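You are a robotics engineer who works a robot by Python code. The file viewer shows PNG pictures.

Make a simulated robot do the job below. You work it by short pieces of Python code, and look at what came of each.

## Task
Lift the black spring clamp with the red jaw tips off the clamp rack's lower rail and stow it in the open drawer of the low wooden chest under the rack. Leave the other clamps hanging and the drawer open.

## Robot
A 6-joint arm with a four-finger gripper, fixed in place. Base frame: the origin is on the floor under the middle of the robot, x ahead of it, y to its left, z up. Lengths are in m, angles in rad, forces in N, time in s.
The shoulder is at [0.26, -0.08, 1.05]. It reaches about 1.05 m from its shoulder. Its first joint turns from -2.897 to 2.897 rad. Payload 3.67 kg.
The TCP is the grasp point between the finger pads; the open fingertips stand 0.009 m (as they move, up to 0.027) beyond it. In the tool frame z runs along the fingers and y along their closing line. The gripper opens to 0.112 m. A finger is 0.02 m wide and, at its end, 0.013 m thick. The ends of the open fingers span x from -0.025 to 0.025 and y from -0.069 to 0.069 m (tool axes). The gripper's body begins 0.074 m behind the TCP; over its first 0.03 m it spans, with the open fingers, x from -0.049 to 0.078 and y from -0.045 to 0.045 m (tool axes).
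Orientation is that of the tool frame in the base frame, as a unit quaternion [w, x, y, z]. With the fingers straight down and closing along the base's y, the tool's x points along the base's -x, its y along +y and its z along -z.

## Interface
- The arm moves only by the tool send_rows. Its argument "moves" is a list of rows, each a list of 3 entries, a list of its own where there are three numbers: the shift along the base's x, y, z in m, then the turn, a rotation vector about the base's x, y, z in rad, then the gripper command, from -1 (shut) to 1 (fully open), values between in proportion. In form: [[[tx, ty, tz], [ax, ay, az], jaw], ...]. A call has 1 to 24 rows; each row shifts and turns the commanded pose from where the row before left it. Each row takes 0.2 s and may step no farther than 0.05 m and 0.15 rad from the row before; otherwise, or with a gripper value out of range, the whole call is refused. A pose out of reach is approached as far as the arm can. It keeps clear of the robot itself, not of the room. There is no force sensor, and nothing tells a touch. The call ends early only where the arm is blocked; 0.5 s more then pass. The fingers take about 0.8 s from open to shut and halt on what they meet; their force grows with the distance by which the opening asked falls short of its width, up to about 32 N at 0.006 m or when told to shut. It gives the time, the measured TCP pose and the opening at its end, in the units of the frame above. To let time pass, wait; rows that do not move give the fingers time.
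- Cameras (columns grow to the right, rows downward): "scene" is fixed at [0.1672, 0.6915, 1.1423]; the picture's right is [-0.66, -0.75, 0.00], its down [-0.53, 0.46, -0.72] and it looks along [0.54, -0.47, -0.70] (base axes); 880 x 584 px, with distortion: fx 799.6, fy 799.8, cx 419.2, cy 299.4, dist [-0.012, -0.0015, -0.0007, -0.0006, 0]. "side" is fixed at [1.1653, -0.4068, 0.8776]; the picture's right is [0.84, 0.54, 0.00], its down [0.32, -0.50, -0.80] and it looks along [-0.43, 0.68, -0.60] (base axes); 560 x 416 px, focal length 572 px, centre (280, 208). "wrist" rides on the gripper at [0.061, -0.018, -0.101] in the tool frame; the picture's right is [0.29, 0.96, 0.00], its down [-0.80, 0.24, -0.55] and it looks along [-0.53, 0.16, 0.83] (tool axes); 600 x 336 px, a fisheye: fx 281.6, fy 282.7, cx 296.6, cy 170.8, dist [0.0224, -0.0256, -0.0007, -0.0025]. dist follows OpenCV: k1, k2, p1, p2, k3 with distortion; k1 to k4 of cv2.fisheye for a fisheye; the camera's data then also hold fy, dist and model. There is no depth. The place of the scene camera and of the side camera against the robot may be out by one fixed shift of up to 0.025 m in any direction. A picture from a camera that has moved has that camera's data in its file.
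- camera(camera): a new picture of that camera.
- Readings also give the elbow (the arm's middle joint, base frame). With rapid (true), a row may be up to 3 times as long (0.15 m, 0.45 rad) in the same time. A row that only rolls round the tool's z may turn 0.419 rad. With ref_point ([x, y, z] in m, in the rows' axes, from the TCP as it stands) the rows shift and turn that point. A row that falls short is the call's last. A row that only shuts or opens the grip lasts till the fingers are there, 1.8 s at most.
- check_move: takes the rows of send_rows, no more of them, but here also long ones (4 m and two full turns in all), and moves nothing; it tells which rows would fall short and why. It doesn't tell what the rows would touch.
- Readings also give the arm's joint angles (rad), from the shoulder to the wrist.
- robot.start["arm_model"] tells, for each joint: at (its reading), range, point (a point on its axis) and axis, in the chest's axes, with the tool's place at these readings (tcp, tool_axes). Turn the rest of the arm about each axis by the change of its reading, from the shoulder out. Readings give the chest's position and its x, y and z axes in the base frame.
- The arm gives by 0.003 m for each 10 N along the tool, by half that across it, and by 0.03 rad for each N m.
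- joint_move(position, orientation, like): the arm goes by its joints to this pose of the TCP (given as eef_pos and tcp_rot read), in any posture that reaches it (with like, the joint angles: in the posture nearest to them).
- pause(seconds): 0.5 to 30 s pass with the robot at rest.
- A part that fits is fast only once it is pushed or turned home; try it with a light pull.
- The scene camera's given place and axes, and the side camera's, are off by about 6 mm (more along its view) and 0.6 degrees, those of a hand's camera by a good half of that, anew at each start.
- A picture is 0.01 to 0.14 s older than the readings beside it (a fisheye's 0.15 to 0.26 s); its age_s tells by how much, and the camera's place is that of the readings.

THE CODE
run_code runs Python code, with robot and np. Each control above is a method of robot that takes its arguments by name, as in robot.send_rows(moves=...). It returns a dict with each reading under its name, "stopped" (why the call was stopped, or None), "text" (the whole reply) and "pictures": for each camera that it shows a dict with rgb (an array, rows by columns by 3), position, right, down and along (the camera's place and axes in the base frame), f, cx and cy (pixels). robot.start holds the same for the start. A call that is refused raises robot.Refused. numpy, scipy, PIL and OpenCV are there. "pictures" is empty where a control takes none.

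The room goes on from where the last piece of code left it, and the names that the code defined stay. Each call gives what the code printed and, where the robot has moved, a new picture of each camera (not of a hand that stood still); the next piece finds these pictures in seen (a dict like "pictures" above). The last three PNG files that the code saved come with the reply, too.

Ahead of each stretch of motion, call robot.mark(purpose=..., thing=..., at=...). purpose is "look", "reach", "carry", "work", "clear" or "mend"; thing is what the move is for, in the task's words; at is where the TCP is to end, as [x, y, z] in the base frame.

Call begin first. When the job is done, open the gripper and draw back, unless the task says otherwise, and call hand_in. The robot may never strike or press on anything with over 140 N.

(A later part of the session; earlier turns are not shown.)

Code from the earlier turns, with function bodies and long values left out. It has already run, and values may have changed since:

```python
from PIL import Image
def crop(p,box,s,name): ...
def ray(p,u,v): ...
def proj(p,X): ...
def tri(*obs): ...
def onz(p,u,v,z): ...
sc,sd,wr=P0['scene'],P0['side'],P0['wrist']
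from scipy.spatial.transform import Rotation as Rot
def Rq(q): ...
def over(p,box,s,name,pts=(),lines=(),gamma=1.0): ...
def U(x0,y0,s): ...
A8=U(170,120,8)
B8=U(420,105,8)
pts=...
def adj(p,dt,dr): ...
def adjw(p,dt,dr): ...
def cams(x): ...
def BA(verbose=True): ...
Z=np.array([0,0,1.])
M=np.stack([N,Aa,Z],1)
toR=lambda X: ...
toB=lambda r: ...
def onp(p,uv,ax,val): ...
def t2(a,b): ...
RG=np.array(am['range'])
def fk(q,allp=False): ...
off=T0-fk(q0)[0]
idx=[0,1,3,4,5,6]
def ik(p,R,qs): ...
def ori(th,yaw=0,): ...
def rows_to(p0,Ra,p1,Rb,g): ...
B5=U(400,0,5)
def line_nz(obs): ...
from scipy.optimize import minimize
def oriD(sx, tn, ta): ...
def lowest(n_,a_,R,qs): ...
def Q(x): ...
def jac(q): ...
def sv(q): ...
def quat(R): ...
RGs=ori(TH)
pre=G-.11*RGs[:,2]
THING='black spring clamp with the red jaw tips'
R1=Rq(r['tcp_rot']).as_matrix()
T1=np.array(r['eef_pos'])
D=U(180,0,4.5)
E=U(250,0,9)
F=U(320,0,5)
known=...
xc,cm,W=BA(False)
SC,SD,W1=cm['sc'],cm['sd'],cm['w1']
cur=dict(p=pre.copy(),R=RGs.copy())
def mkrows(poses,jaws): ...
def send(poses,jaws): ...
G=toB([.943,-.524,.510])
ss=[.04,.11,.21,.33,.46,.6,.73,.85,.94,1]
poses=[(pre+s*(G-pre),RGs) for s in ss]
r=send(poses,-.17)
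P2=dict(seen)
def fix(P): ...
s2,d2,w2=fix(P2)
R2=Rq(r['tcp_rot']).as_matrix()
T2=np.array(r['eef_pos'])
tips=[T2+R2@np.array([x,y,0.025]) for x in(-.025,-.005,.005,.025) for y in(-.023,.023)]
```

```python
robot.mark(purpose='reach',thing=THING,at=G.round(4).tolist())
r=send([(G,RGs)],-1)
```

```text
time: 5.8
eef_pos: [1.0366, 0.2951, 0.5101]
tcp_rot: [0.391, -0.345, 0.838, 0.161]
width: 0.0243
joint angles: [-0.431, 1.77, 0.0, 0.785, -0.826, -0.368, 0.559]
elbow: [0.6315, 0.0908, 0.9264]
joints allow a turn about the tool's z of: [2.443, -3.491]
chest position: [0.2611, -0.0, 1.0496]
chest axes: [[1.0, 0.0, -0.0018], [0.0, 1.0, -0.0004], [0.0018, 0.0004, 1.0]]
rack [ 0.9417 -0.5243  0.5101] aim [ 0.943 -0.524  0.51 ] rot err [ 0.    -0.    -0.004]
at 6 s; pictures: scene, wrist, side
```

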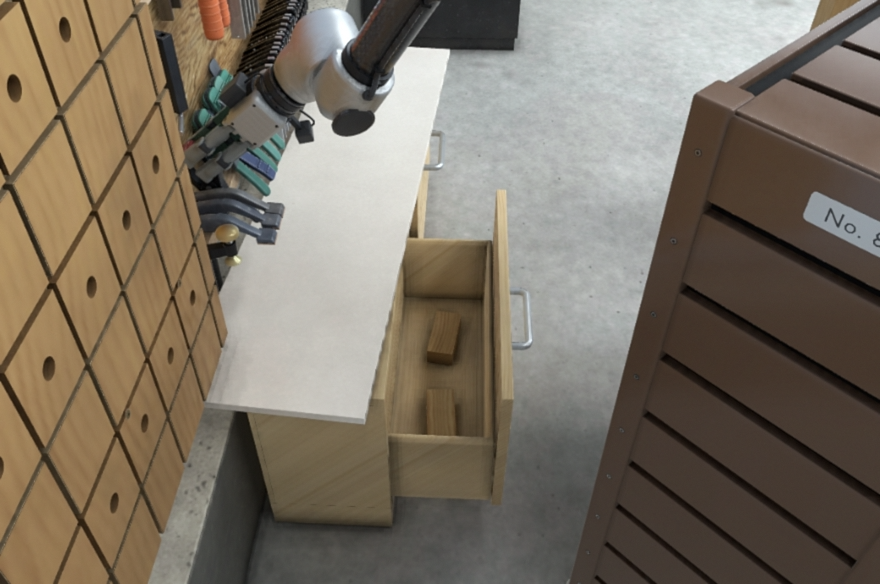

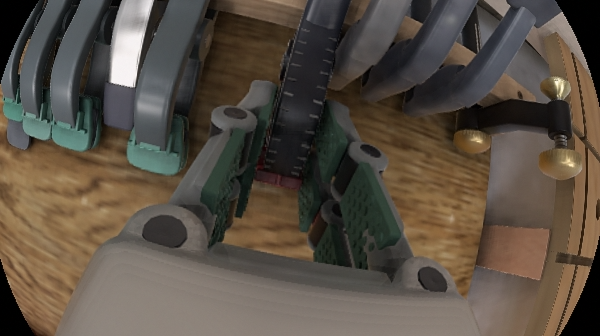

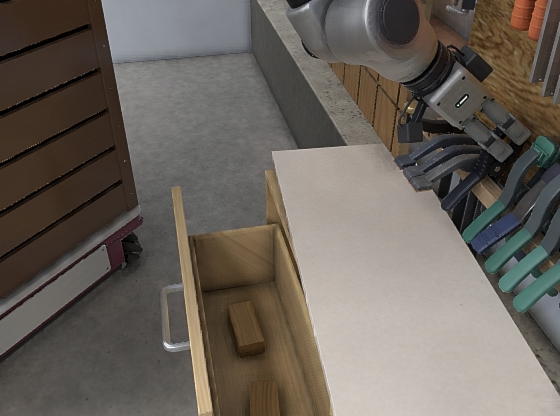

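```python
def rot2(d):
    d=np.radians(d);return np.array([[np.cos(d),-np.sin(d)],[np.sin(d),np.cos(d)]])
g2=np.array([.943,.510])
def seg(a,b,n=15):return np.linspace(a,b,n)
rearH=seg([.961,.437],[.961,.372]);frontH=seg([.930,.443],[.896,.394]);rearA=np.array([[.981,.469],[.984,.487],[.979,.506],[.976,.517]])
zt2=np.array([np.sin(np.radians(50)),-np.cos(np.radians(50))]);xt2=np.array([zt2[1],-zt2[0]])
top=np.concatenate([seg(a,b) for a,b in(([-.026,.027],[-.03,-.074]),([-.049,-.078],[-.049,-.128]),([-.04,-.128],[-.04,-.19]),([-.055,-.19],[-.055,-.28]))])
top=g2+np.outer(top[:,0],xt2)+np.outer(top[:,1],zt2)
def dbox(P,lo,hi):return np.linalg.norm(np.maximum(np.maximum(lo-P,P-hi),0),axis=1).min()
def liftpose(h,phi,dn):
    c=np.array([.961,.434-min(h,.062)]);t=np.array([.961+dn,.434+max(0,h-.062)])
    return lambda P:(np.atleast_2d(P)-c)@rot2(phi).T+t
plan=[(.003,.3,0),(.010,1.6,.0005),(.020,4,.001),(.032,7.5,.002),(.045,11,.002),(.058,14,.002),(.071,16,.001),(.083,17,-.004),(.093,17,-.012),(.099,17,-.020)]
poses=[];q=np.array(r['joint angles'])
for i,(h,phi,dn) in enumerate(plan):
    f=liftpose(h,phi,dn);t=f(g2)[0]
    p=toB([t[0],-.524-.003*min(1,i/6),t[1]]);R=ori(50+phi);poses.append((p,R));q,e=ik(p-off,R,q)
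    print(t.round(3),'rail',round(dbox(f(rearH),np.array([.932,.41]),np.array([.953,.434]))-.005,3),round(dbox(f(frontH),np.array([.932,.41]),np.array([.953,.434]))-.005,3),'wall',round(.985-max(f(rearA)[:,0].max(),f(rearH)[:,0].max()+.005),3),'over',round(dbox(f(top),np.array([.895,.65]),np.array([.99,1.])),3),'ends',f(rearH)[-1].round(3),f(frontH)[-1].round(3),q.round(2))
print(robot.check_move(moves=mkrows(poses,[-1]*len(poses)))['text'])
```

```text
[0.943 0.513] rail 0.003 0.003 wall 0.001 over 0.026 ends [0.961 0.375] [0.896 0.397] [-0.43  1.76  0.    0.79 -0.82 -0.37  0.56]
[0.941 0.519] rail 0.004 0.007 wall 0.002 over 0.025 ends [0.963 0.382] [0.897 0.402] [-0.43  1.74  0.    0.83 -0.76 -0.4   0.49]
[0.937 0.529] rail 0.004 0.011 wall 0.005 over 0.024 ends [0.965 0.392] [0.899 0.41 ] [-0.43  1.72  0.    0.89 -0.67 -0.46  0.41]
[0.931 0.539] rail 0.005 0.016 wall 0.01 over 0.026 ends [0.967 0.404] [0.9   0.418] [-0.43  1.69  0.    0.95 -0.59 -0.55  0.32]
[0.922 0.549] rail 0.005 0.023 wall 0.014 over 0.026 ends [0.966 0.417] [0.898 0.427] [-0.42  1.66  0.    1.03 -0.53 -0.65  0.26]
[0.913 0.56 ] rail 0.005 0.03 wall 0.016 over 0.033 ends [0.964 0.43 ] [0.896 0.436] [-0.42  1.64  0.    1.09 -0.5  -0.74  0.21]
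[0.907 0.571] rail 0.008 0.035 wall 0.018 over 0.039 ends [0.962 0.443] [0.893 0.446] [-0.41  1.62  0.    1.14 -0.48 -0.8   0.19]
[0.899 0.582] rail 0.016 0.044 wall 0.023 over 0.033 ends [0.957 0.455] [0.888 0.457] [-0.41  1.58  0.    1.2  -0.47 -0.85  0.17]
[0.891 0.592] rail 0.026 0.056 wall 0.031 over 0.027 ends [0.949 0.465] [0.88  0.467] [-0.4   1.55  0.    1.26 -0.47 -0.87  0.16]
[0.883 0.598] rail 0.032 0.066 wall 0.039 over 0.025 ends [0.941 0.471] [0.872 0.473] [-0.4   1.53  0.    1.31 -0.47 -0.89  0.15]
every row is in reach
at 6 s; pictures: scene, wrist, side
```

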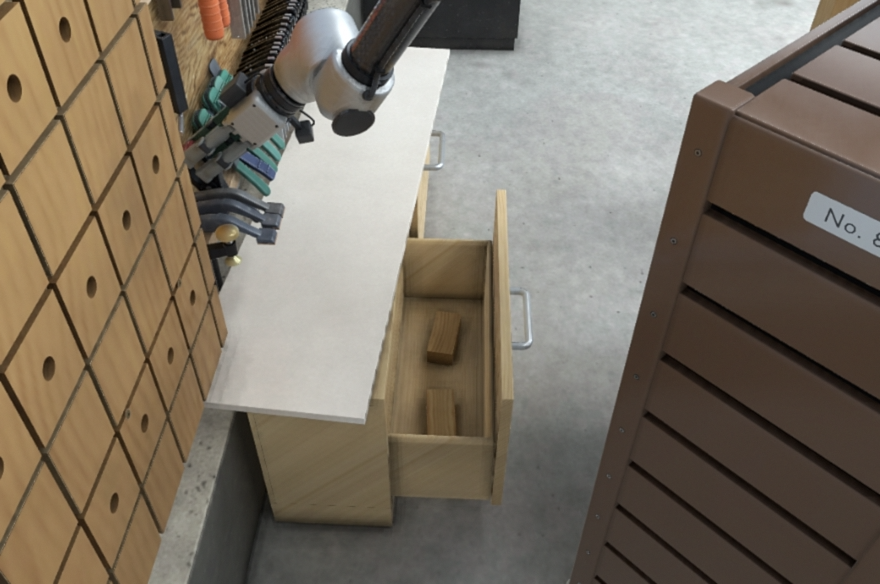

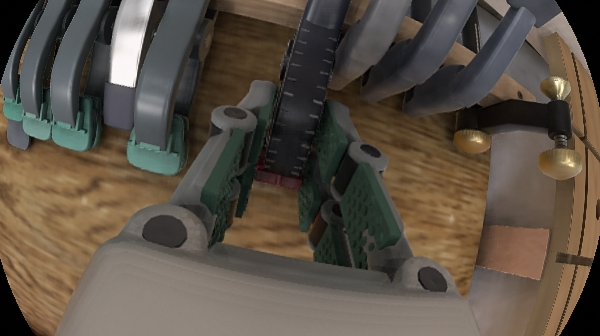

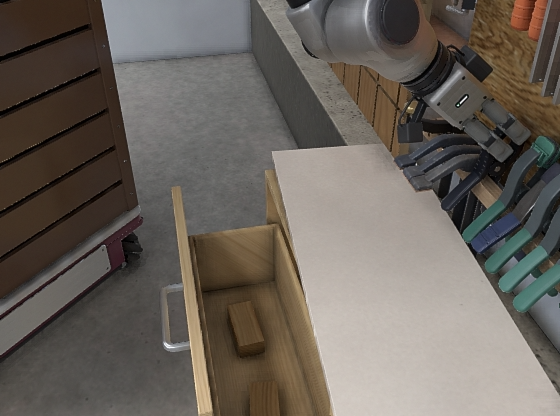

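```python
robot.mark(purpose='carry',thing=THING,at=poses[-1][0].round(4).tolist())
r=send(poses,-1)
```

```text
time: 8.4
eef_pos: [0.9981, 0.2509, 0.5987]
tcp_rot: [0.507, -0.321, 0.772, 0.211]
width: 0.0243
joint angles: [-0.396, 1.522, 0.0, 1.316, -0.471, -0.89, 0.148]
elbow: [0.6543, 0.0818, 1.0331]
joints allow a turn about the tool's z of: [2.793, -3.142]
chest position: [0.2612, -0.0001, 1.0495]
chest axes: [[1.0, 0.0, -0.0019], [0.0, 1.0, -0.0004], [0.0019, 0.0004, 1.0]]
rack [ 0.8832 -0.5284  0.5987] aim [ 0.8834 -0.527   0.5977] rot err [-0.005  0.005  0.003]
at 8 s; pictures: scene, wrist, side
```

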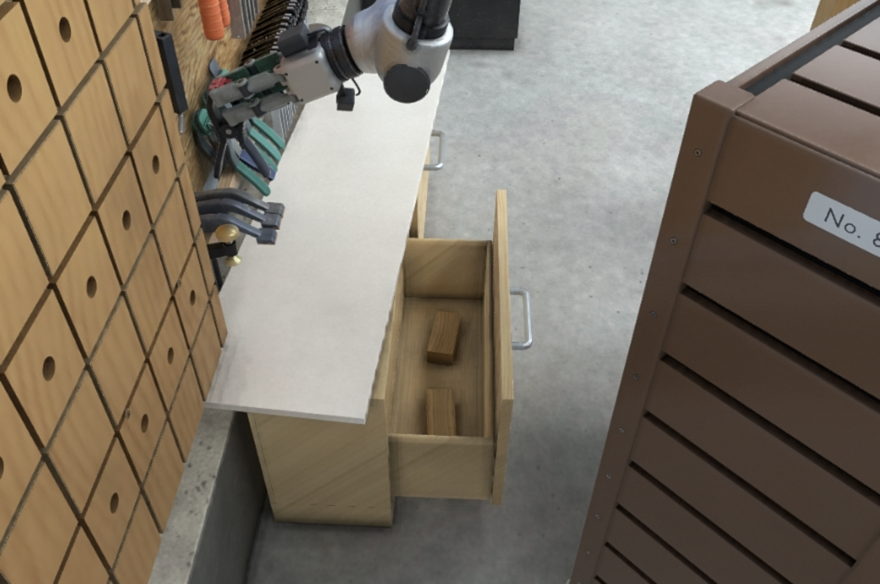

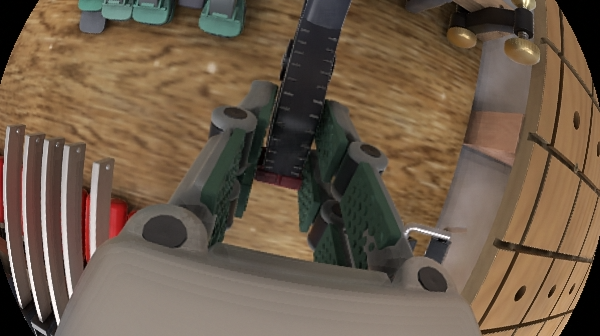

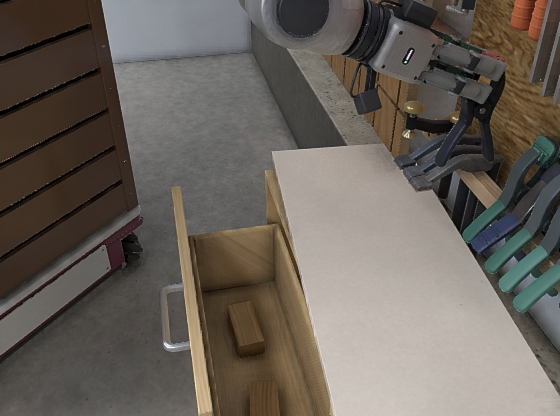

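```python
P3=dict(seen);s3,d3,w3=fix(P3);R3=Rq(r['tcp_rot']).as_matrix();T3=np.array(r['eef_pos'])
f=liftpose(*plan[-1]);pp=[toB([a,-.528,b]) for a,b in (f(rearH)[-1],f(frontH)[-1],f([.951,.455])[0])]
over(d3,(410,30,540,200),7,'a.png',pp,gamma=.55)
over(s3,(180,50,320,220),7,'b.png',pp,gamma=.55)
```

```text
at 8 s; pictures: a.png, b.png
```

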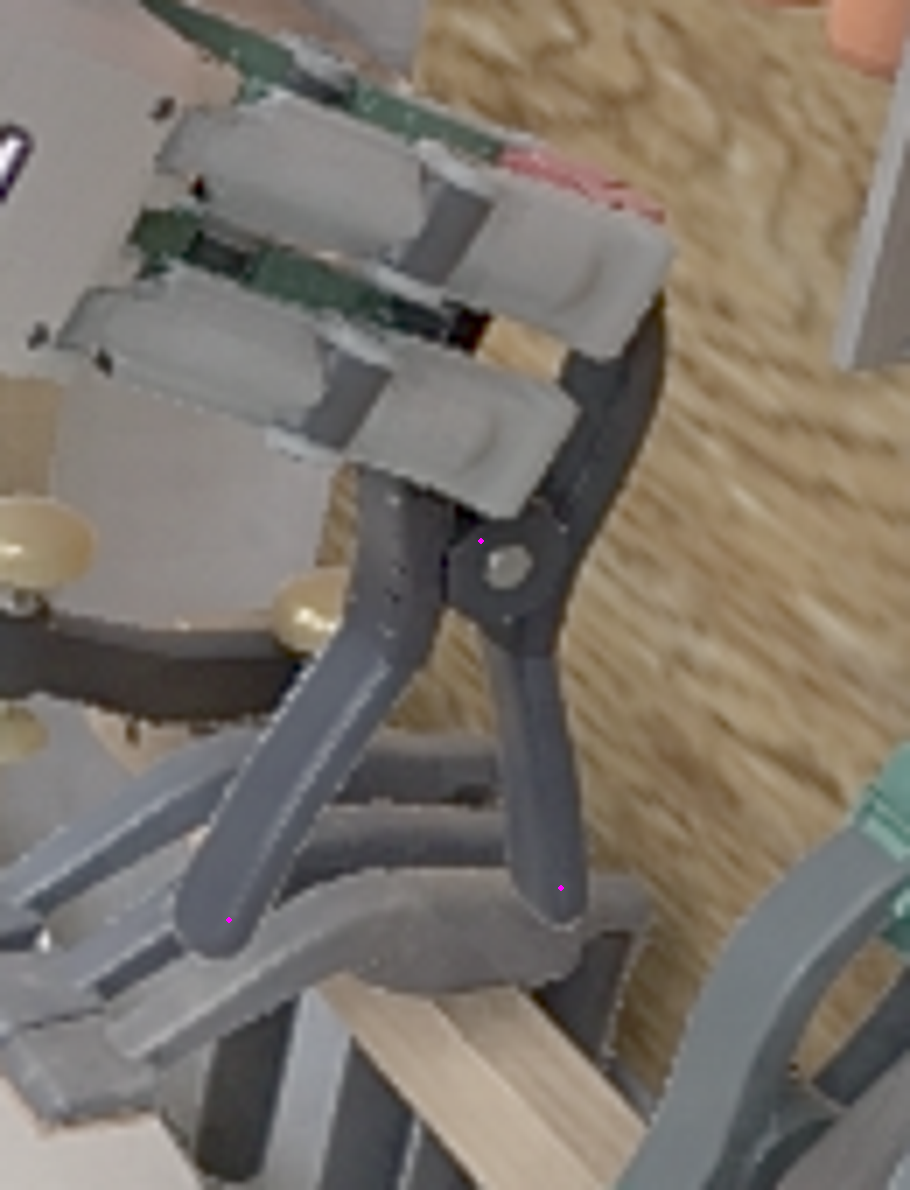

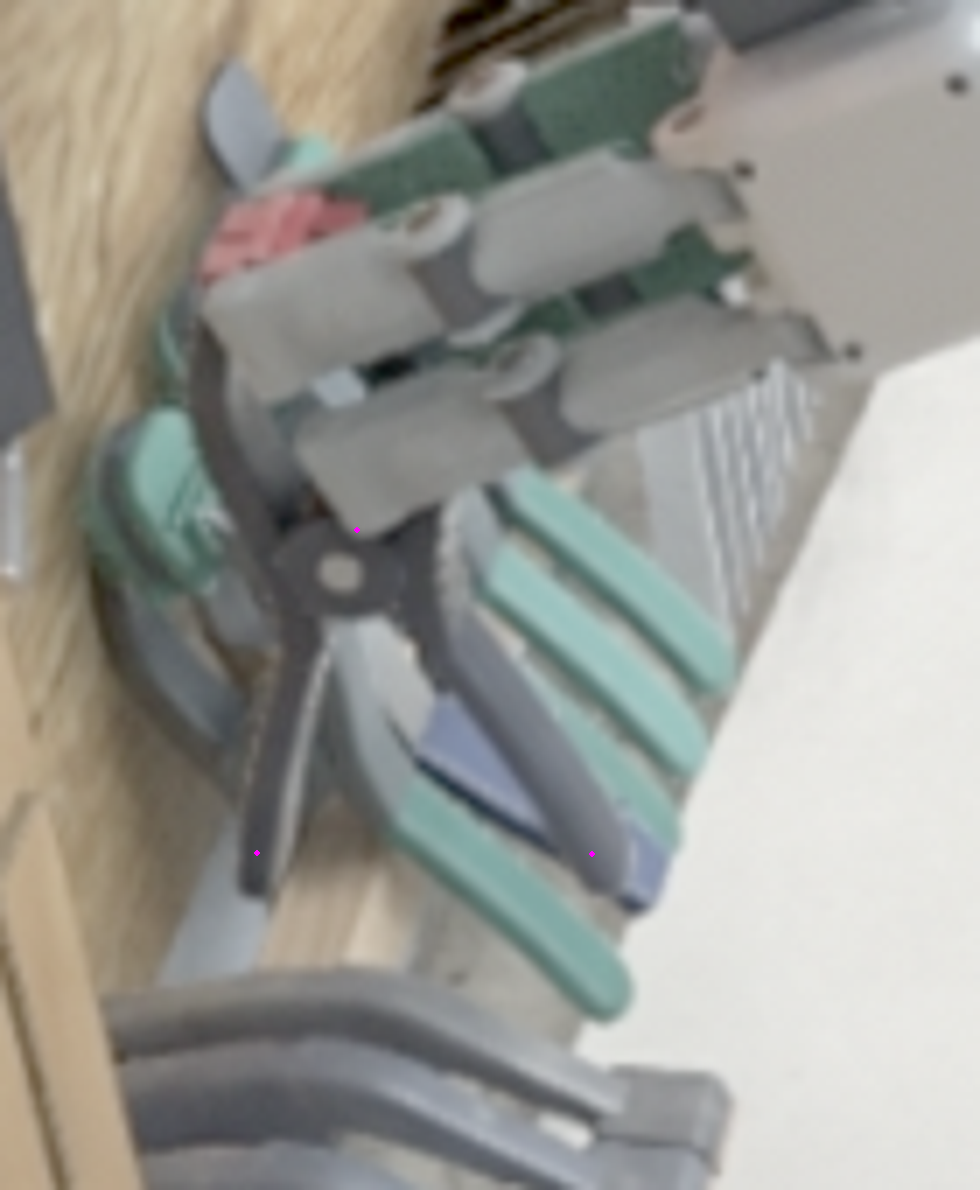

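```python
a7=U(410,30,7);b7=U(180,50,7)
HR=tri((d3,*a7(560,922)),(s3,*b7(256,897)));HF=tri((d3,*a7(215,955)),(s3,*b7(612,892)));PV=tri((d3,*a7(506,566)),(s3,*b7(340,573)))
print(toR(HR[0]),HR[1],toR(HF[0]),toR(PV[0]))
hr=R3.T@(HR[0]-T3);hf=R3.T@(HF[0]-T3);pv=R3.T@(PV[0]-T3);print(hr.round(4),hf.round(4),pv.round(4))
he=np.array([hr[0],0,hr[2]])
def boxpts(lo,hi,k=5):
    g=np.stack(np.meshgrid(*[np.linspace(l,h,k) for l,h in zip(lo,hi)]),-1).reshape(-1,3);return g
ang=np.linspace(0,2*np.pi,16,endpoint=False)
hand=np.concatenate([boxpts([-.028,-.045,-.074],[.028,.045,.027]),boxpts([-.032,-.045,-.14],[.032,.045,-.074]),boxpts([-.05,-.022,-.13],[-.03,.022,-.075],3),boxpts([.04,-.04,-.13],[.085,.002,-.085],3)]+[np.stack([.042*np.cos(ang),.042*np.sin(ang),0*ang+z],1) for z in(-.15,-.18)])
obst={'front':([.518,-.723,.04],[.534,-.268,.315]),'body':([.683,-1.2,.29],[.92,-.257,.318]),'slab':([.704,-1.25,.32],[.92,-.215,.332]),'side+':([.534,-.289,.05],[.70,-.277,.213]),'back':([.693,-.71,.05],[.705,-.277,.213]),'fr2':([.534,-.71,.05],[.547,-.277,.213])}
def clear(p,R,P=hand):
    X=(p+P@R.T)@M
    return {k:round(float(dbox(X,np.array(l),np.array(h))),3) for k,(l,h) in obst.items()}
def hp(x):
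    p,R=fk(Q(x));return (p+off+R@he)@M,M.T@R,(p+off)@M
best={}
for ah in(-.445,-.48,-.51,-.55):
  for lean in(.15,.25):
    def ineq(x):
        h,R,p=hp(x)
        return np.r_[h[0]-.612,.63-h[0],ah-h[1],lean-abs(R[2,1]),-R[1,0]-.7,.12-abs(R[0,0]),p[0]+R[0,2]*-.1-.592]
    s=minimize(lambda x:hp(x)[0][2],np.array([-.31,2.03,1.1,-1.33,-.43,-.46]),constraints=[{'type':'ineq','fun':ineq}],bounds=[(l+.015,h-.015) for l,h in RG[idx]],method='SLSQP')
    h,R,p=hp(s.x);best[ah,lean]=s.x
    print(ah,lean,s.success,s.x.round(2),'h',h.round(3),'tcp',p.round(3),'zt',R[:,2].round(2),'xt',R[:,0].round(2),sv(Q(s.x)),clear(toB(p),M@R))
```

```text
[ 0.9433 -0.5264  0.4617] [0.0007, 0.0007] [ 0.8702 -0.5274  0.4647] [ 0.9129 -0.5263  0.54  ]
[0.1019 0.0018 0.1096] [0.1281 0.0009 0.0414] [0.042  0.0019 0.0506]
-0.445 0.15 True [-0.44  2.04  1.07 -1.37 -0.25 -0.41] h [ 0.612 -0.445  0.089] tcp [ 0.607 -0.369  0.217] zt [ 0.15  0.2  -0.97] xt [-0.12 -0.97 -0.22] -0.0266 {'front': 0.009, 'body': 0.038, 'slab': 0.063, 'side+': 0.04, 'back': 0.034, 'fr2': 0.013}
-0.445 0.25 True [-0.43  2.04  1.07 -1.38 -0.25 -0.41] h [ 0.612 -0.445  0.089] tcp [ 0.607 -0.369  0.217] zt [ 0.15  0.2  -0.97] xt [-0.12 -0.97 -0.22] -0.0266 {'front': 0.009, 'body': 0.038, 'slab': 0.063, 'side+': 0.04, 'back': 0.034, 'fr2': 0.013}
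-0.48 0.15 True [-0.38  2.04  1.05 -1.45 -0.22 -0.38] h [ 0.612 -0.48   0.093] tcp [ 0.607 -0.399  0.219] zt [ 0.15  0.17 -0.97] xt [-0.12 -0.97 -0.19] -0.0219 {'front': 0.009, 'body': 0.038, 'slab': 0.063, 'side+': 0.072, 'back': 0.034, 'fr2': 0.013}
-0.48 0.25 True [-0.4   2.04  1.05 -1.36 -0.21 -0.45] h [ 0.612 -0.48   0.093] tcp [ 0.607 -0.397  0.217] zt [ 0.15  0.15 -0.98] xt [-0.12 -0.98 -0.17] -0.0227 {'front': 0.009, 'body': 0.038, 'slab': 0.063, 'side+': 0.07, 'back': 0.034, 'fr2': 0.013}
-0.51 0.15 True [-0.34  2.04  1.03 -1.52 -0.19 -0.36] h [ 0.612 -0.51   0.097] tcp [ 0.607 -0.425  0.22 ] zt [ 0.15  0.14 -0.98] xt [-0.12 -0.98 -0.16] -0.018 {'front': 0.009, 'body': 0.038, 'slab': 0.062, 'side+': 0.099, 'back': 0.034, 'fr2': 0.013}
-0.51 0.25 True [-0.34  2.04  1.03 -1.52 -0.19 -0.36] h [ 0.612 -0.51   0.097] tcp [ 0.607 -0.425  0.22 ] zt [ 0.15  0.14 -0.98] xt [-0.12 -0.98 -0.16] -0.018 {'front': 0.009, 'body': 0.038, 'slab': 0.062, 'side+': 0.099, 'back': 0.034, 'fr2': 0.013}
-0.55 0.15 True [-0.28  2.04  1.   -1.57 -0.16 -0.37] h [ 0.614 -0.55   0.104] tcp [ 0.608 -0.46   0.223] zt [ 0.16  0.1  -0.98] xt [-0.12 -0.99 -0.12] -0.0144 {'front': 0.009, 'body': 0.036, 'slab': 0.061, 'side+': 0.135, 'back': 0.033, 'fr2': 0.014}
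-0.55 0.25 True [-0.28  2.04  1.   -1.55 -0.17 -0.38] h [ 0.615 -0.55   0.104] tcp [ 0.609 -0.461  0.223] zt [ 0.17  0.1  -0.98] xt [-0.12 -0.99 -0.12] -0.015 {'front': 0.009, 'body': 0.036, 'slab': 0.061, 'side+': 0.135, 'back': 0.032, 'fr2': 0.015}
at 8 s; pictures: none, as the robot has not moved
```

```python
from scipy.interpolate import CubicSpline,PchipInterpolator
o,d=ray(SD,118,110);nn=np.cross(d,Z)
o2,d2_=ray(SC,697,92);t=((o-o2)@nn)/(d2_@nn);print('brown corner',(o2+t*d2_).round(3),toR(o2+t*d2_))
for svm in(.012,.018,.024):
    def ineq(x):
        h,R,p=hp(x)
        return np.r_[h[0]-.621,.632-h[0],-.548-h[1],.25-abs(R[2,1]),-R[1,0]-.7,.14-abs(R[0,0]),p[0]-.616,p[0]+R[0,2]*-.1-.598,-np.linalg.svd(jac(Q(x)))[1][-1]*-1-svm]
    s=minimize(lambda x:hp(x)[0][2],best[-.55,.25],constraints=[{'type':'ineq','fun':ineq}],bounds=[(l+.012,h-.012) for l,h in RG[idx]],method='SLSQP')
    h,R,p=hp(s.x);best[svm]=s.x
    print(svm,s.success,s.x.round(2),'h',h.round(3),'tcp',p.round(3),'zt',R[:,2].round(2),'xt',R[:,0].round(2),sv(Q(s.x)),clear(toB(p),M@R),'elbow',toR(fk(Q(s.x),True)[2][3]))
```

```text
brown corner [0.386 0.235 0.854] [ 0.439  -0.1063  0.8539]
0.012 True [-0.29  2.05  0.99 -1.54 -0.17 -0.36] h [ 0.621 -0.548  0.104] tcp [ 0.616 -0.459  0.224] zt [ 0.18  0.1  -0.98] xt [-0.14 -0.98 -0.13] -0.0155 {'front': 0.015, 'body': 0.029, 'slab': 0.054, 'side+': 0.133, 'back': 0.024, 'fr2': 0.022} elbow [ 0.4421 -0.4099  0.8208]
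0.018 True [-0.29  2.05  0.99 -1.47 -0.19 -0.43] h [ 0.625 -0.548  0.104] tcp [ 0.618 -0.46   0.225] zt [ 0.2   0.11 -0.97] xt [-0.14 -0.98 -0.13] -0.018 {'front': 0.015, 'body': 0.028, 'slab': 0.054, 'side+': 0.133, 'back': 0.023, 'fr2': 0.023} elbow [ 0.4426 -0.409   0.8208]
0.024 True [-0.32  2.05  0.99 -1.28 -0.21 -0.6 ] h [ 0.632 -0.548  0.105] tcp [ 0.621 -0.46   0.226] zt [ 0.23  0.1  -0.97] xt [-0.14 -0.98 -0.14] -0.024 {'front': 0.015, 'body': 0.026, 'slab': 0.053, 'side+': 0.133, 'back': 0.019, 'fr2': 0.027} elbow [ 0.4463 -0.4018  0.8208]
at 8 s; pictures: none, as the robot has not moved
```

```python
h,Rr,pr=hp(best[.018]);PF=toB(pr);RF=Rot.from_matrix(M@Rr).as_matrix()
clampP=np.concatenate([seg(pv,hr,8),seg(pv,hf,8)]);clampP=np.concatenate([clampP+[0,s_,0] for s_ in(-.012,.012)])
obst['greys']=([.838,-.52,.41],[.98,-.37,.465]);obst['green']=([.885,-.75,.38],[.98,-.572,.53]);obst['over']=([.89,-.75,.65],[.99,-.35,1.])
p0,Ra=cur['p'].copy(),cur['R'].copy()
rv=Rot.from_matrix(RF@Ra.T).as_rotvec();print('turn',np.linalg.norm(rv))
NR=23
tt=np.array([0,4,8,12,16,20,23.])
way=np.array([toR(p0),[.818,-.526,.594],[.712,-.510,.566],[.627,-.482,.502],[.603,-.463,.395],[.613,-.460,.268],pr])
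cs=CubicSpline(tt,way,bc_type=((1,np.array([-.006,0,.001])),(1,np.array([0,0,-.004]))))
fr=PchipInterpolator([0,2,4,8,12,15,17,23],[0,.03,.13,.44,.76,.95,1,1])
poses=[];q=np.array(r['joint angles']);pl,Rl=p0,Ra
for i in range(1,NR+1):
    p=toB(cs(i));R=Rot.from_rotvec(rv*float(fr(i))).as_matrix()@Ra;poses.append((p,R));q,e=ik(p-off,R,q)
    c1=clear(p,R);c2=clear(p,R,clampP);k1=min(c1,key=c1.get);k2=min(c2,key=c2.get)
    print(i,toR(p).round(3),round(np.linalg.norm(p-pl),3),round(np.linalg.norm(Rot.from_matrix(R@Rl.T).as_rotvec()),3),q[idx].round(2),round(e,4),sv(q),k1,c1[k1],k2,c2[k2]);pl,Rl=p,R
print(robot.check_move(moves=mkrows(poses,[-1]*len(poses)))['text'])
```

```text
turn 1.6194857732803947
1 [ 0.874 -0.527  0.598] 0.009 0.015 [-0.39  1.51  1.35 -0.48 -0.91  0.13] 0.0 -0.1245 over 0.026 greys 0.0
2 [ 0.86  -0.527  0.598] 0.015 0.034 [-0.37  1.49  1.4  -0.51 -0.92  0.1 ] 0.0 -0.1258 over 0.03 greys 0.0
3 [ 0.841 -0.527  0.597] 0.019 0.066 [-0.35  1.47  1.46 -0.56 -0.93  0.06] 0.0 -0.1251 over 0.039 greys 0.0
4 [ 0.818 -0.526  0.594] 0.023 0.096 [-0.32  1.44  1.53 -0.63 -0.93  0.  ] 0.0 -0.1221 over 0.049 greys 0.0
5 [ 0.793 -0.524  0.59 ] 0.026 0.109 [-0.29  1.41  1.6  -0.71 -0.91 -0.07] 0.0 -0.118 over 0.067 greys 0.007
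6 [ 0.766 -0.52   0.584] 0.028 0.127 [-0.26  1.38  1.66 -0.79 -0.87 -0.15] 0.0 -0.1121 over 0.089 greys 0.041
7 [ 0.739 -0.516  0.576] 0.029 0.135 [-0.23  1.36  1.71 -0.86 -0.83 -0.24] 0.0 -0.1053 green 0.115 greys 0.072
8 [ 0.712 -0.51   0.566] 0.029 0.132 [-0.21  1.34  1.76 -0.91 -0.77 -0.33] 0.0 -0.0985 greys 0.127 slab 0.086
9 [ 0.686 -0.503  0.554] 0.029 0.131 [-0.21  1.34  1.8  -0.95 -0.71 -0.43] 0.0 -0.0918 greys 0.134 slab 0.075
10 [ 0.663 -0.496  0.539] 0.028 0.135 [-0.21  1.34  1.82 -0.96 -0.64 -0.53] 0.0 -0.0847 greys 0.14 slab 0.072
11 [ 0.643 -0.489  0.522] 0.027 0.131 [-0.22  1.35  1.84 -0.96 -0.58 -0.64] 0.0 -0.0779 greys 0.148 slab 0.069
12 [ 0.627 -0.482  0.502] 0.027 0.121 [-0.24  1.37  1.83 -0.93 -0.51 -0.74] 0.0 -0.0719 front 0.151 body 0.065
13 [ 0.615 -0.476  0.479] 0.026 0.118 [-0.27  1.4   1.81 -0.89 -0.44 -0.85] 0.0 -0.0656 front 0.127 body 0.061
14 [ 0.608 -0.47   0.454] 0.027 0.11 [-0.3   1.45  1.76 -0.84 -0.37 -0.94] 0.0 -0.0592 front 0.102 body 0.06
15 [ 0.604 -0.466  0.426] 0.029 0.08 [-0.33  1.51  1.7  -0.8  -0.32 -1.02] 0.0 -0.0541 front 0.076 front 0.062
16 [ 0.603 -0.463  0.395] 0.031 0.055 [-0.35  1.58  1.62 -0.78 -0.28 -1.06] 0.0 -0.0494 front 0.049 front 0.049
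17 [ 0.604 -0.461  0.362] 0.034 0.026 [-0.36  1.66  1.52 -0.79 -0.25 -1.05] 0.0 -0.0453 front 0.029 front 0.048
18 [ 0.607 -0.46   0.328] 0.034 0.0 [-0.36  1.74  1.42 -0.85 -0.24 -0.99] 0.0 -0.0416 body 0.023 front 0.05
19 [ 0.61  -0.46   0.296] 0.032 0.0 [-0.35  1.83  1.31 -0.95 -0.22 -0.9 ] 0.0 -0.0366 body 0.022 fr2 0.046
20 [ 0.613 -0.46   0.268] 0.028 0.0 [-0.34  1.91  1.2  -1.08 -0.21 -0.78] 0.0 -0.0307 front 0.021 fr2 0.044
21 [ 0.616 -0.46   0.247] 0.021 0.0 [-0.32  1.97  1.1  -1.23 -0.19 -0.64] 0.0 -0.0251 front 0.017 fr2 0.046
22 [ 0.617 -0.46   0.232] 0.014 0.0 [-0.31  2.02  1.03 -1.38 -0.19 -0.51] 0.0 -0.0206 front 0.017 fr2 0.048
23 [ 0.618 -0.46   0.225] 0.007 0.0 [-0.29  2.05  0.99 -1.47 -0.19 -0.43] 0.0 -0.018 front 0.015 fr2 0.048
every row is in reach
at 8 s; pictures: scene, wrist, side
```

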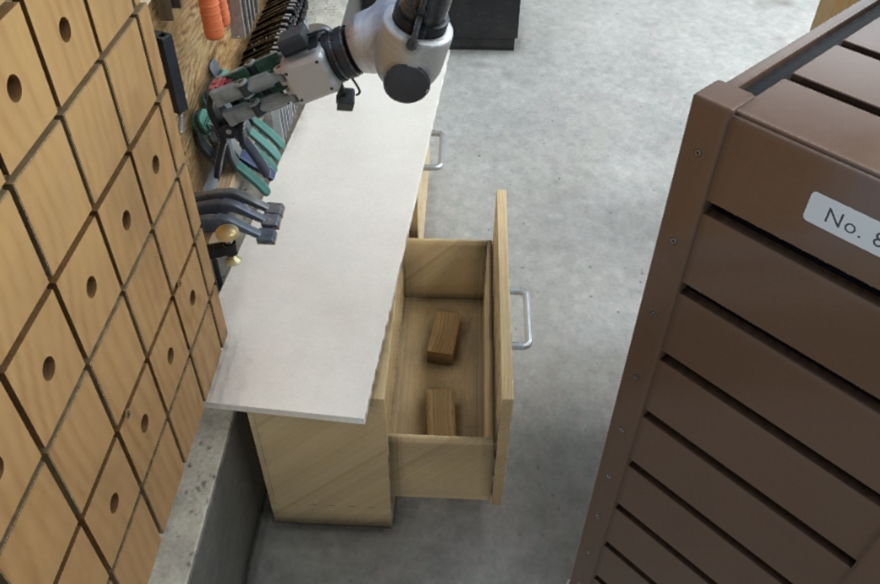

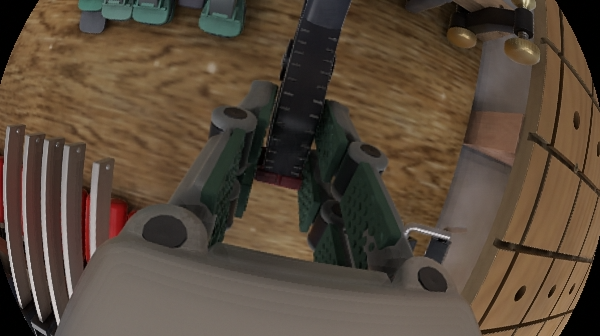

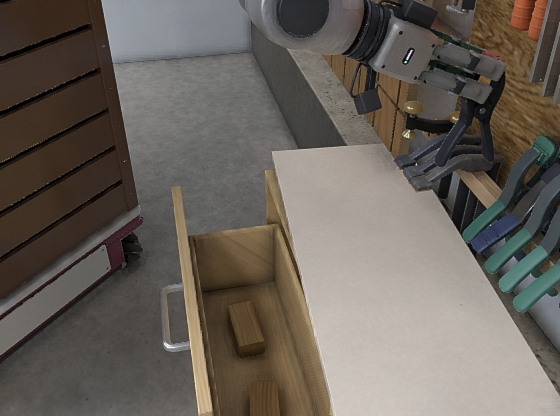

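```python
way=np.array([toR(p0),[.820,-.530,.613],[.712,-.514,.578],[.627,-.483,.506],[.603,-.463,.395],[.613,-.460,.268],pr])
cs=CubicSpline(tt,way,bc_type=((1,np.array([-.005,-.001,.006])),(1,np.array([0,0,-.004]))))
fr=PchipInterpolator([0,2,4,8,12,15,17,23],[0,.02,.11,.43,.76,.95,1,1])
poses=[(toB(cs(i)),Rot.from_rotvec(rv*float(fr(i))).as_matrix()@Ra) for i in range(1,NR+1)]
mc=[(min(clear(p,R).values()),min(clear(p,R,clampP).values())) for p,R in poses];print(mc)
rows=mkrows(poses,[-1]*NR);mx=max(np.linalg.norm(x[1]) for x in rows);print(mx)
ck=robot.check_move(moves=rows)['text'];print(ck)
if mx<.15 and 'every row' in ck and min(m[0] for m in mc)>.012 and min(m[1] for m in mc[1:])>.005:
    robot.mark(purpose='carry',thing=THING,at=PF.round(4).tolist())
    r=send(poses,-1)
```

```text
[(0.021, 0.002), (0.021, 0.007), (0.023, 0.008), (0.035, 0.006), (0.055, 0.005), (0.08, 0.039), (0.107, 0.072), (0.136, 0.098), (0.141, 0.084), (0.145, 0.079), (0.15, 0.074), (0.155, 0.068), (0.13, 0.063), (0.104, 0.06), (0.077, 0.063), (0.049, 0.049), (0.029, 0.048), (0.024, 0.05), (0.022, 0.046), (0.021, 0.044), (0.017, 0.046), (0.017, 0.048), (0.015, 0.048)]
0.1416502347545829
every row is in reach
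at 8 s; pictures: scene, wrist, side
```

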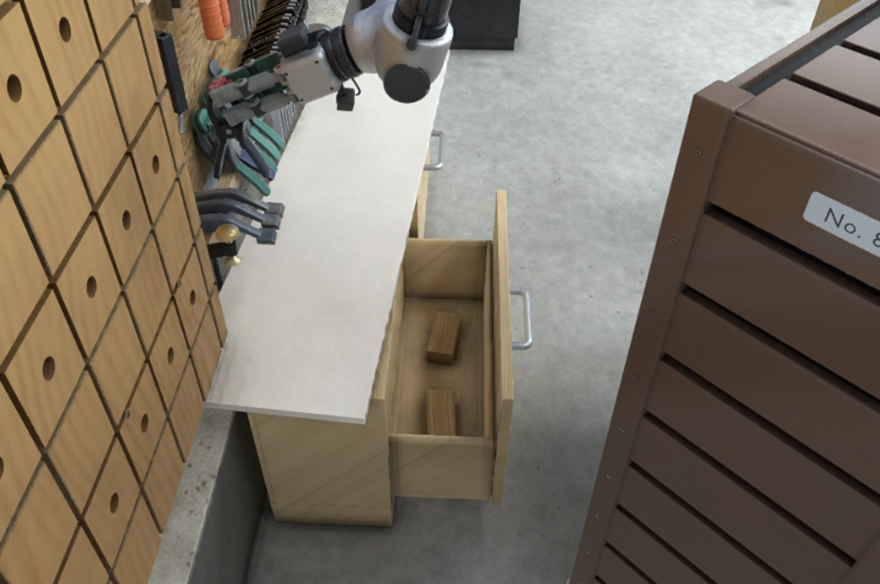

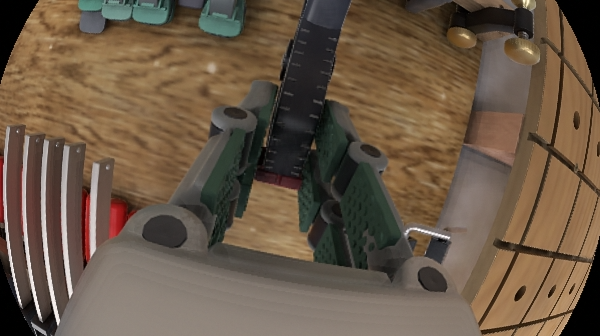

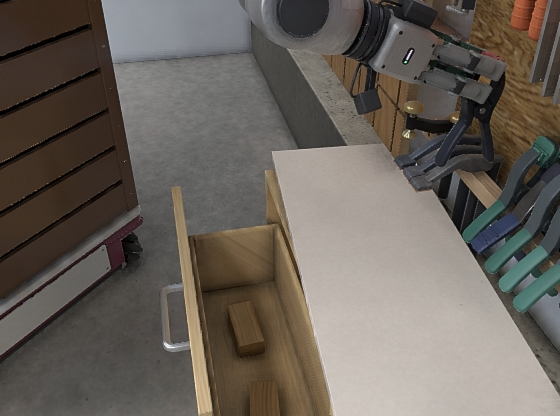

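```python
robot.mark(purpose='carry',thing=THING,at=PF.round(4).tolist())
r=send(poses,-1)
```

```text
time: 13.8
eef_pos: [0.7613, 0.1108, 0.2254]
tcp_rot: [-0.11, 0.886, -0.45, -0.021]
width: 0.0243
joint angles: [-0.298, 2.044, 0.0, 0.995, -1.449, -0.188, -0.445]
elbow: [0.6018, 0.0258, 0.8214]
joints allow a turn about the tool's z of: [3.491, -2.618]
chest position: [0.261, -0.0004, 1.0496]
chest axes: [[1.0, -0.0001, -0.0017], [0.0001, 1.0, -0.0001], [0.0017, 0.0001, 1.0]]
rack [ 0.6167 -0.46    0.2254] aim [ 0.6176 -0.4597  0.225 ] rot err [ 0.001  0.002 -0.   ]
at 14 s; pictures: scene, wrist, side
```

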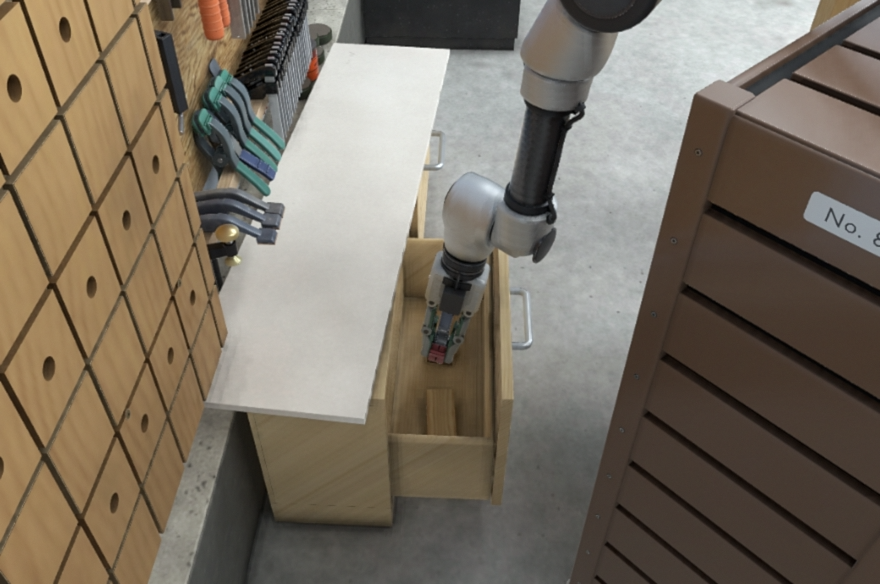

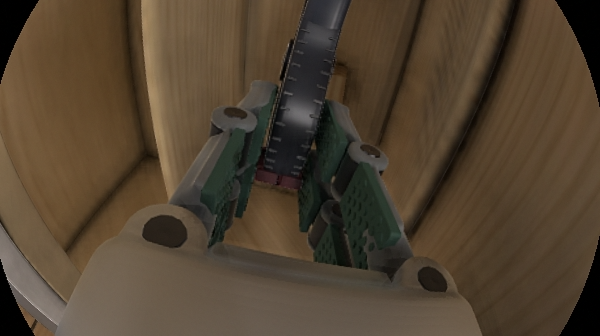

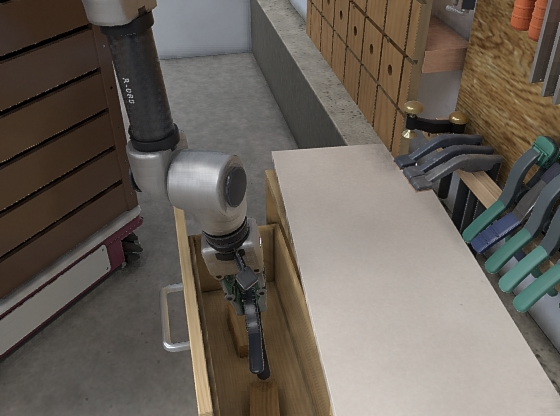

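```python
P4=dict(seen);s4,d4,w4=fix(P4);R4=Rq(r['tcp_rot']).as_matrix();T4=np.array(r['eef_pos'])
H=T4+R4@hr;print(toR(H),toR(T4+R4@hf),toR(T4+R4@pv))
Hb=H.copy();Hb[2]=.094
over(d4,(190,240,330,416),6,'a.png',[H,Hb,T4+R4@hf],gamma=.55)
over(s4,(390,250,520,450),5,'b.png',[H,Hb],gamma=.55)
```

```text
[ 0.622  -0.5478  0.1044] [ 0.6058 -0.581   0.1675] [ 0.6187 -0.4954  0.17  ]
at 14 s; pictures: a.png, b.png
```

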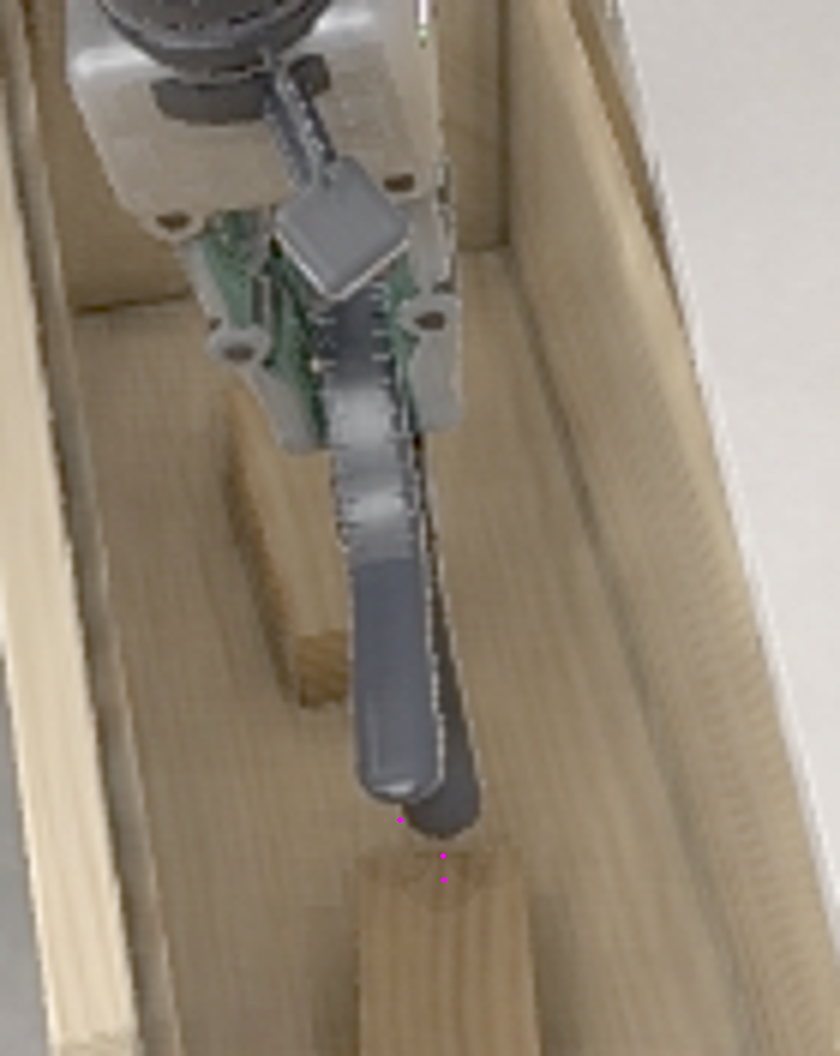

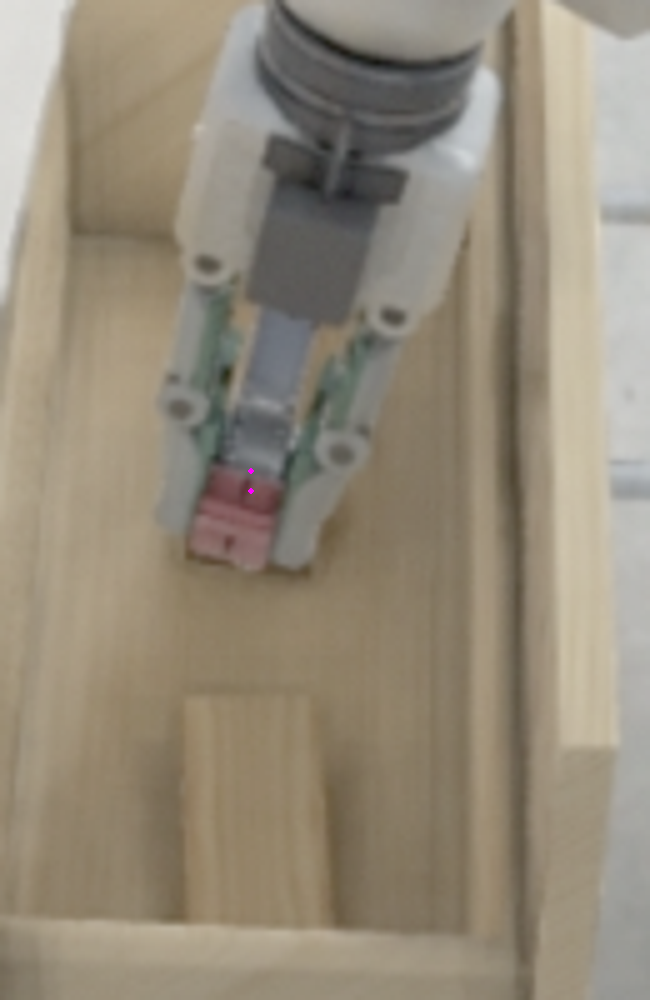

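```python
robot.mark(purpose='clear',thing=THING,at=PF.round(4).tolist())
r=send([(PF,RF)],-.15)
```

```text
time: 14.6
eef_pos: [0.7619, 0.112, 0.2247]
tcp_rot: [-0.11, 0.886, -0.45, -0.021]
width: 0.048
joint angles: [-0.295, 2.047, 0.0, 0.986, -1.484, -0.188, -0.415]
elbow: [0.6044, 0.0243, 0.822]
joints allow a turn about the tool's z of: [3.491, -2.618]
chest position: [0.261, -0.0004, 1.0496]
chest axes: [[1.0, 0.0, -0.0017], [0.0, 1.0, -0.0001], [0.0017, 0.0001, 1.0]]
rack [ 0.6179 -0.4595  0.2247] aim [ 0.6176 -0.4597  0.225 ] rot err [ 0.001  0.002 -0.   ]
at 15 s; pictures: scene, wrist, side
```

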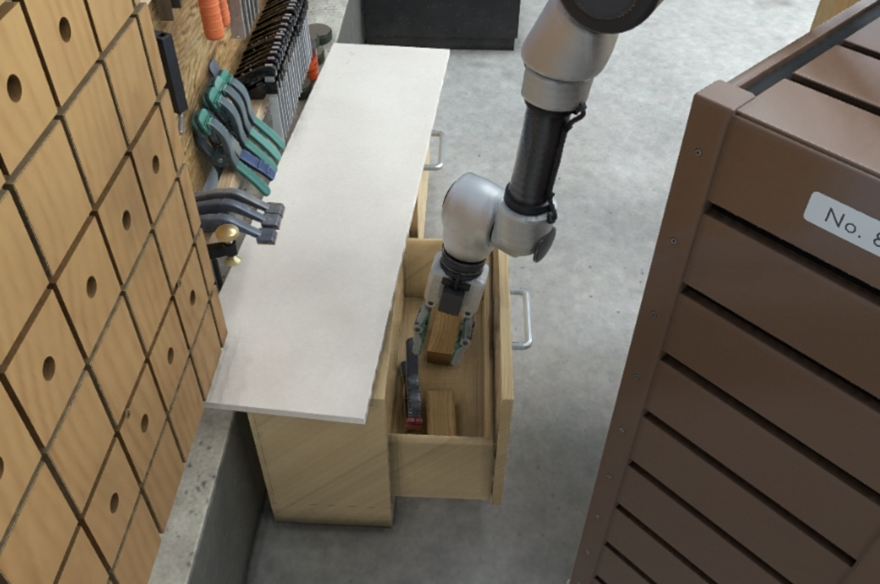

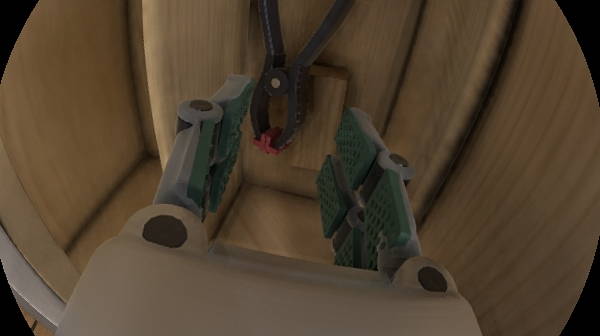

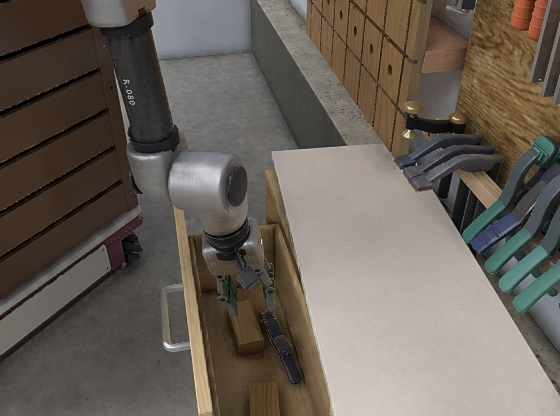

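```python
zs=[.235,.258,.292,.332,.374,.414,.449,.476,.493,.50]
ns=np.interp(zs,[.225,.30,.40,.5],[.6176,.611,.604,.595])
poses=[(toB([n_,-.46,z]),RF) for n_,z in zip(ns,zs)]
jw=[-.15]*5+[.3,.7,1,1,1]
print([min(clear(p,R).values()) for p,R in poses])
robot.mark(purpose='clear',thing=THING,at=poses[-1][0].round(4).tolist())
r=send(poses,jw)
```

```text
[0.017, 0.018, 0.022, 0.021, 0.036, 0.066, 0.099, 0.125, 0.141, 0.148]
time: 17.5
eef_pos: [0.7464, 0.0966, 0.4995]
tcp_rot: [-0.112, 0.886, -0.449, -0.02]
width: 0.1122
joint angles: [-0.368, 1.33, 0.0, 1.878, -0.719, -0.272, -1.121]
elbow: [0.6529, 0.072, 1.1109]
joints allow a turn about the tool's z of: [4.014, -1.92]
chest position: [0.261, -0.0003, 1.0496]
chest axes: [[1.0, 0.0, -0.0017], [0.0, 1.0, -0.0002], [0.0017, 0.0002, 1.0]]
rack [ 0.5961 -0.4595  0.4995] aim [ 0.595 -0.46   0.5  ] rot err [ 0.003 -0.002  0.001]
at 17 s; pictures: scene, wrist, side
```

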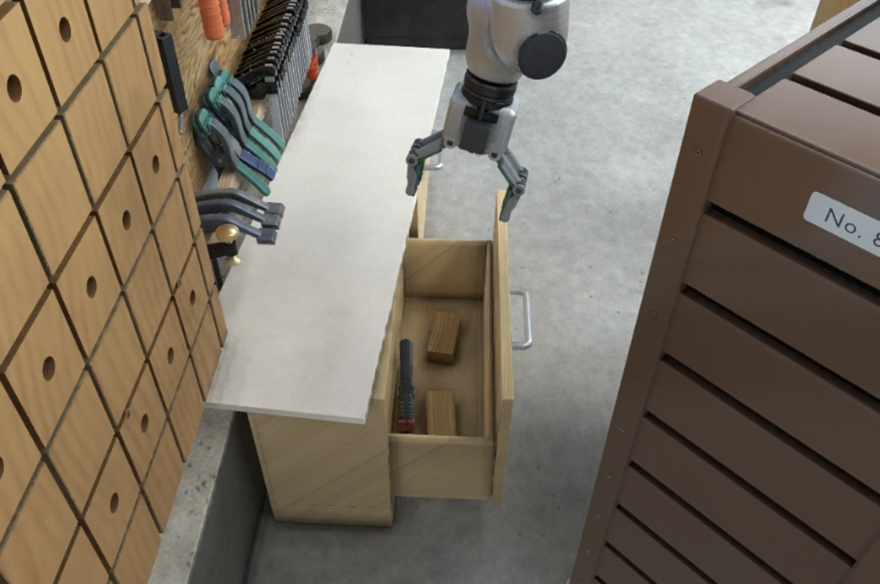

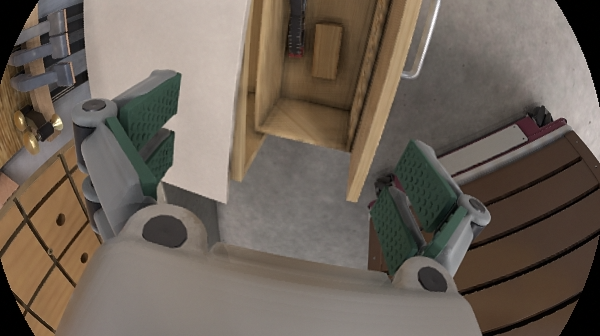

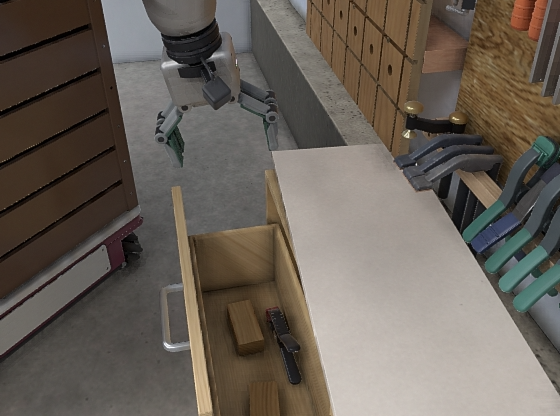

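```python
P5=dict(seen)
n1=robot.camera(camera='side')['pictures']['side'];n2=robot.camera(camera='scene')['pictures']['scene']
def pair(a,b,box,s,name):
    ims=[Image.fromarray((255*(x['rgb']/255.)**.7).astype(np.uint8)).crop(box) for x in(a,b)]
    df=np.abs(np.array(ims[0]).astype(int)-np.array(ims[1]).astype(int)).clip(0,85)*3
    ims.append(Image.fromarray(df.astype(np.uint8)))
    o=Image.fromarray(np.concatenate([np.array(i) for i in ims],1));o.resize((int(o.width*s),int(o.height*s)),Image.BICUBIC).save(name)
pair(sd,n1,(380,0,560,330),2.5,'a.png');pair(sd,n1,(155,175,335,416),2.8,'b.png');pair(sc,n2,(370,220,540,510),2.8,'c.png')
s5,d5,w5=fix(P5)
print('red tips',toR(tri((s5,406,425),(d5,272,313))[0]),'upper handle',toR(tri((s5,406,343),(d5,294,349))[0]))
```

```text
red tips [ 0.6698 -0.3866  0.0845] upper handle [ 0.6786 -0.5182  0.1357]
at 17 s; pictures: a.png, b.png, c.png
```

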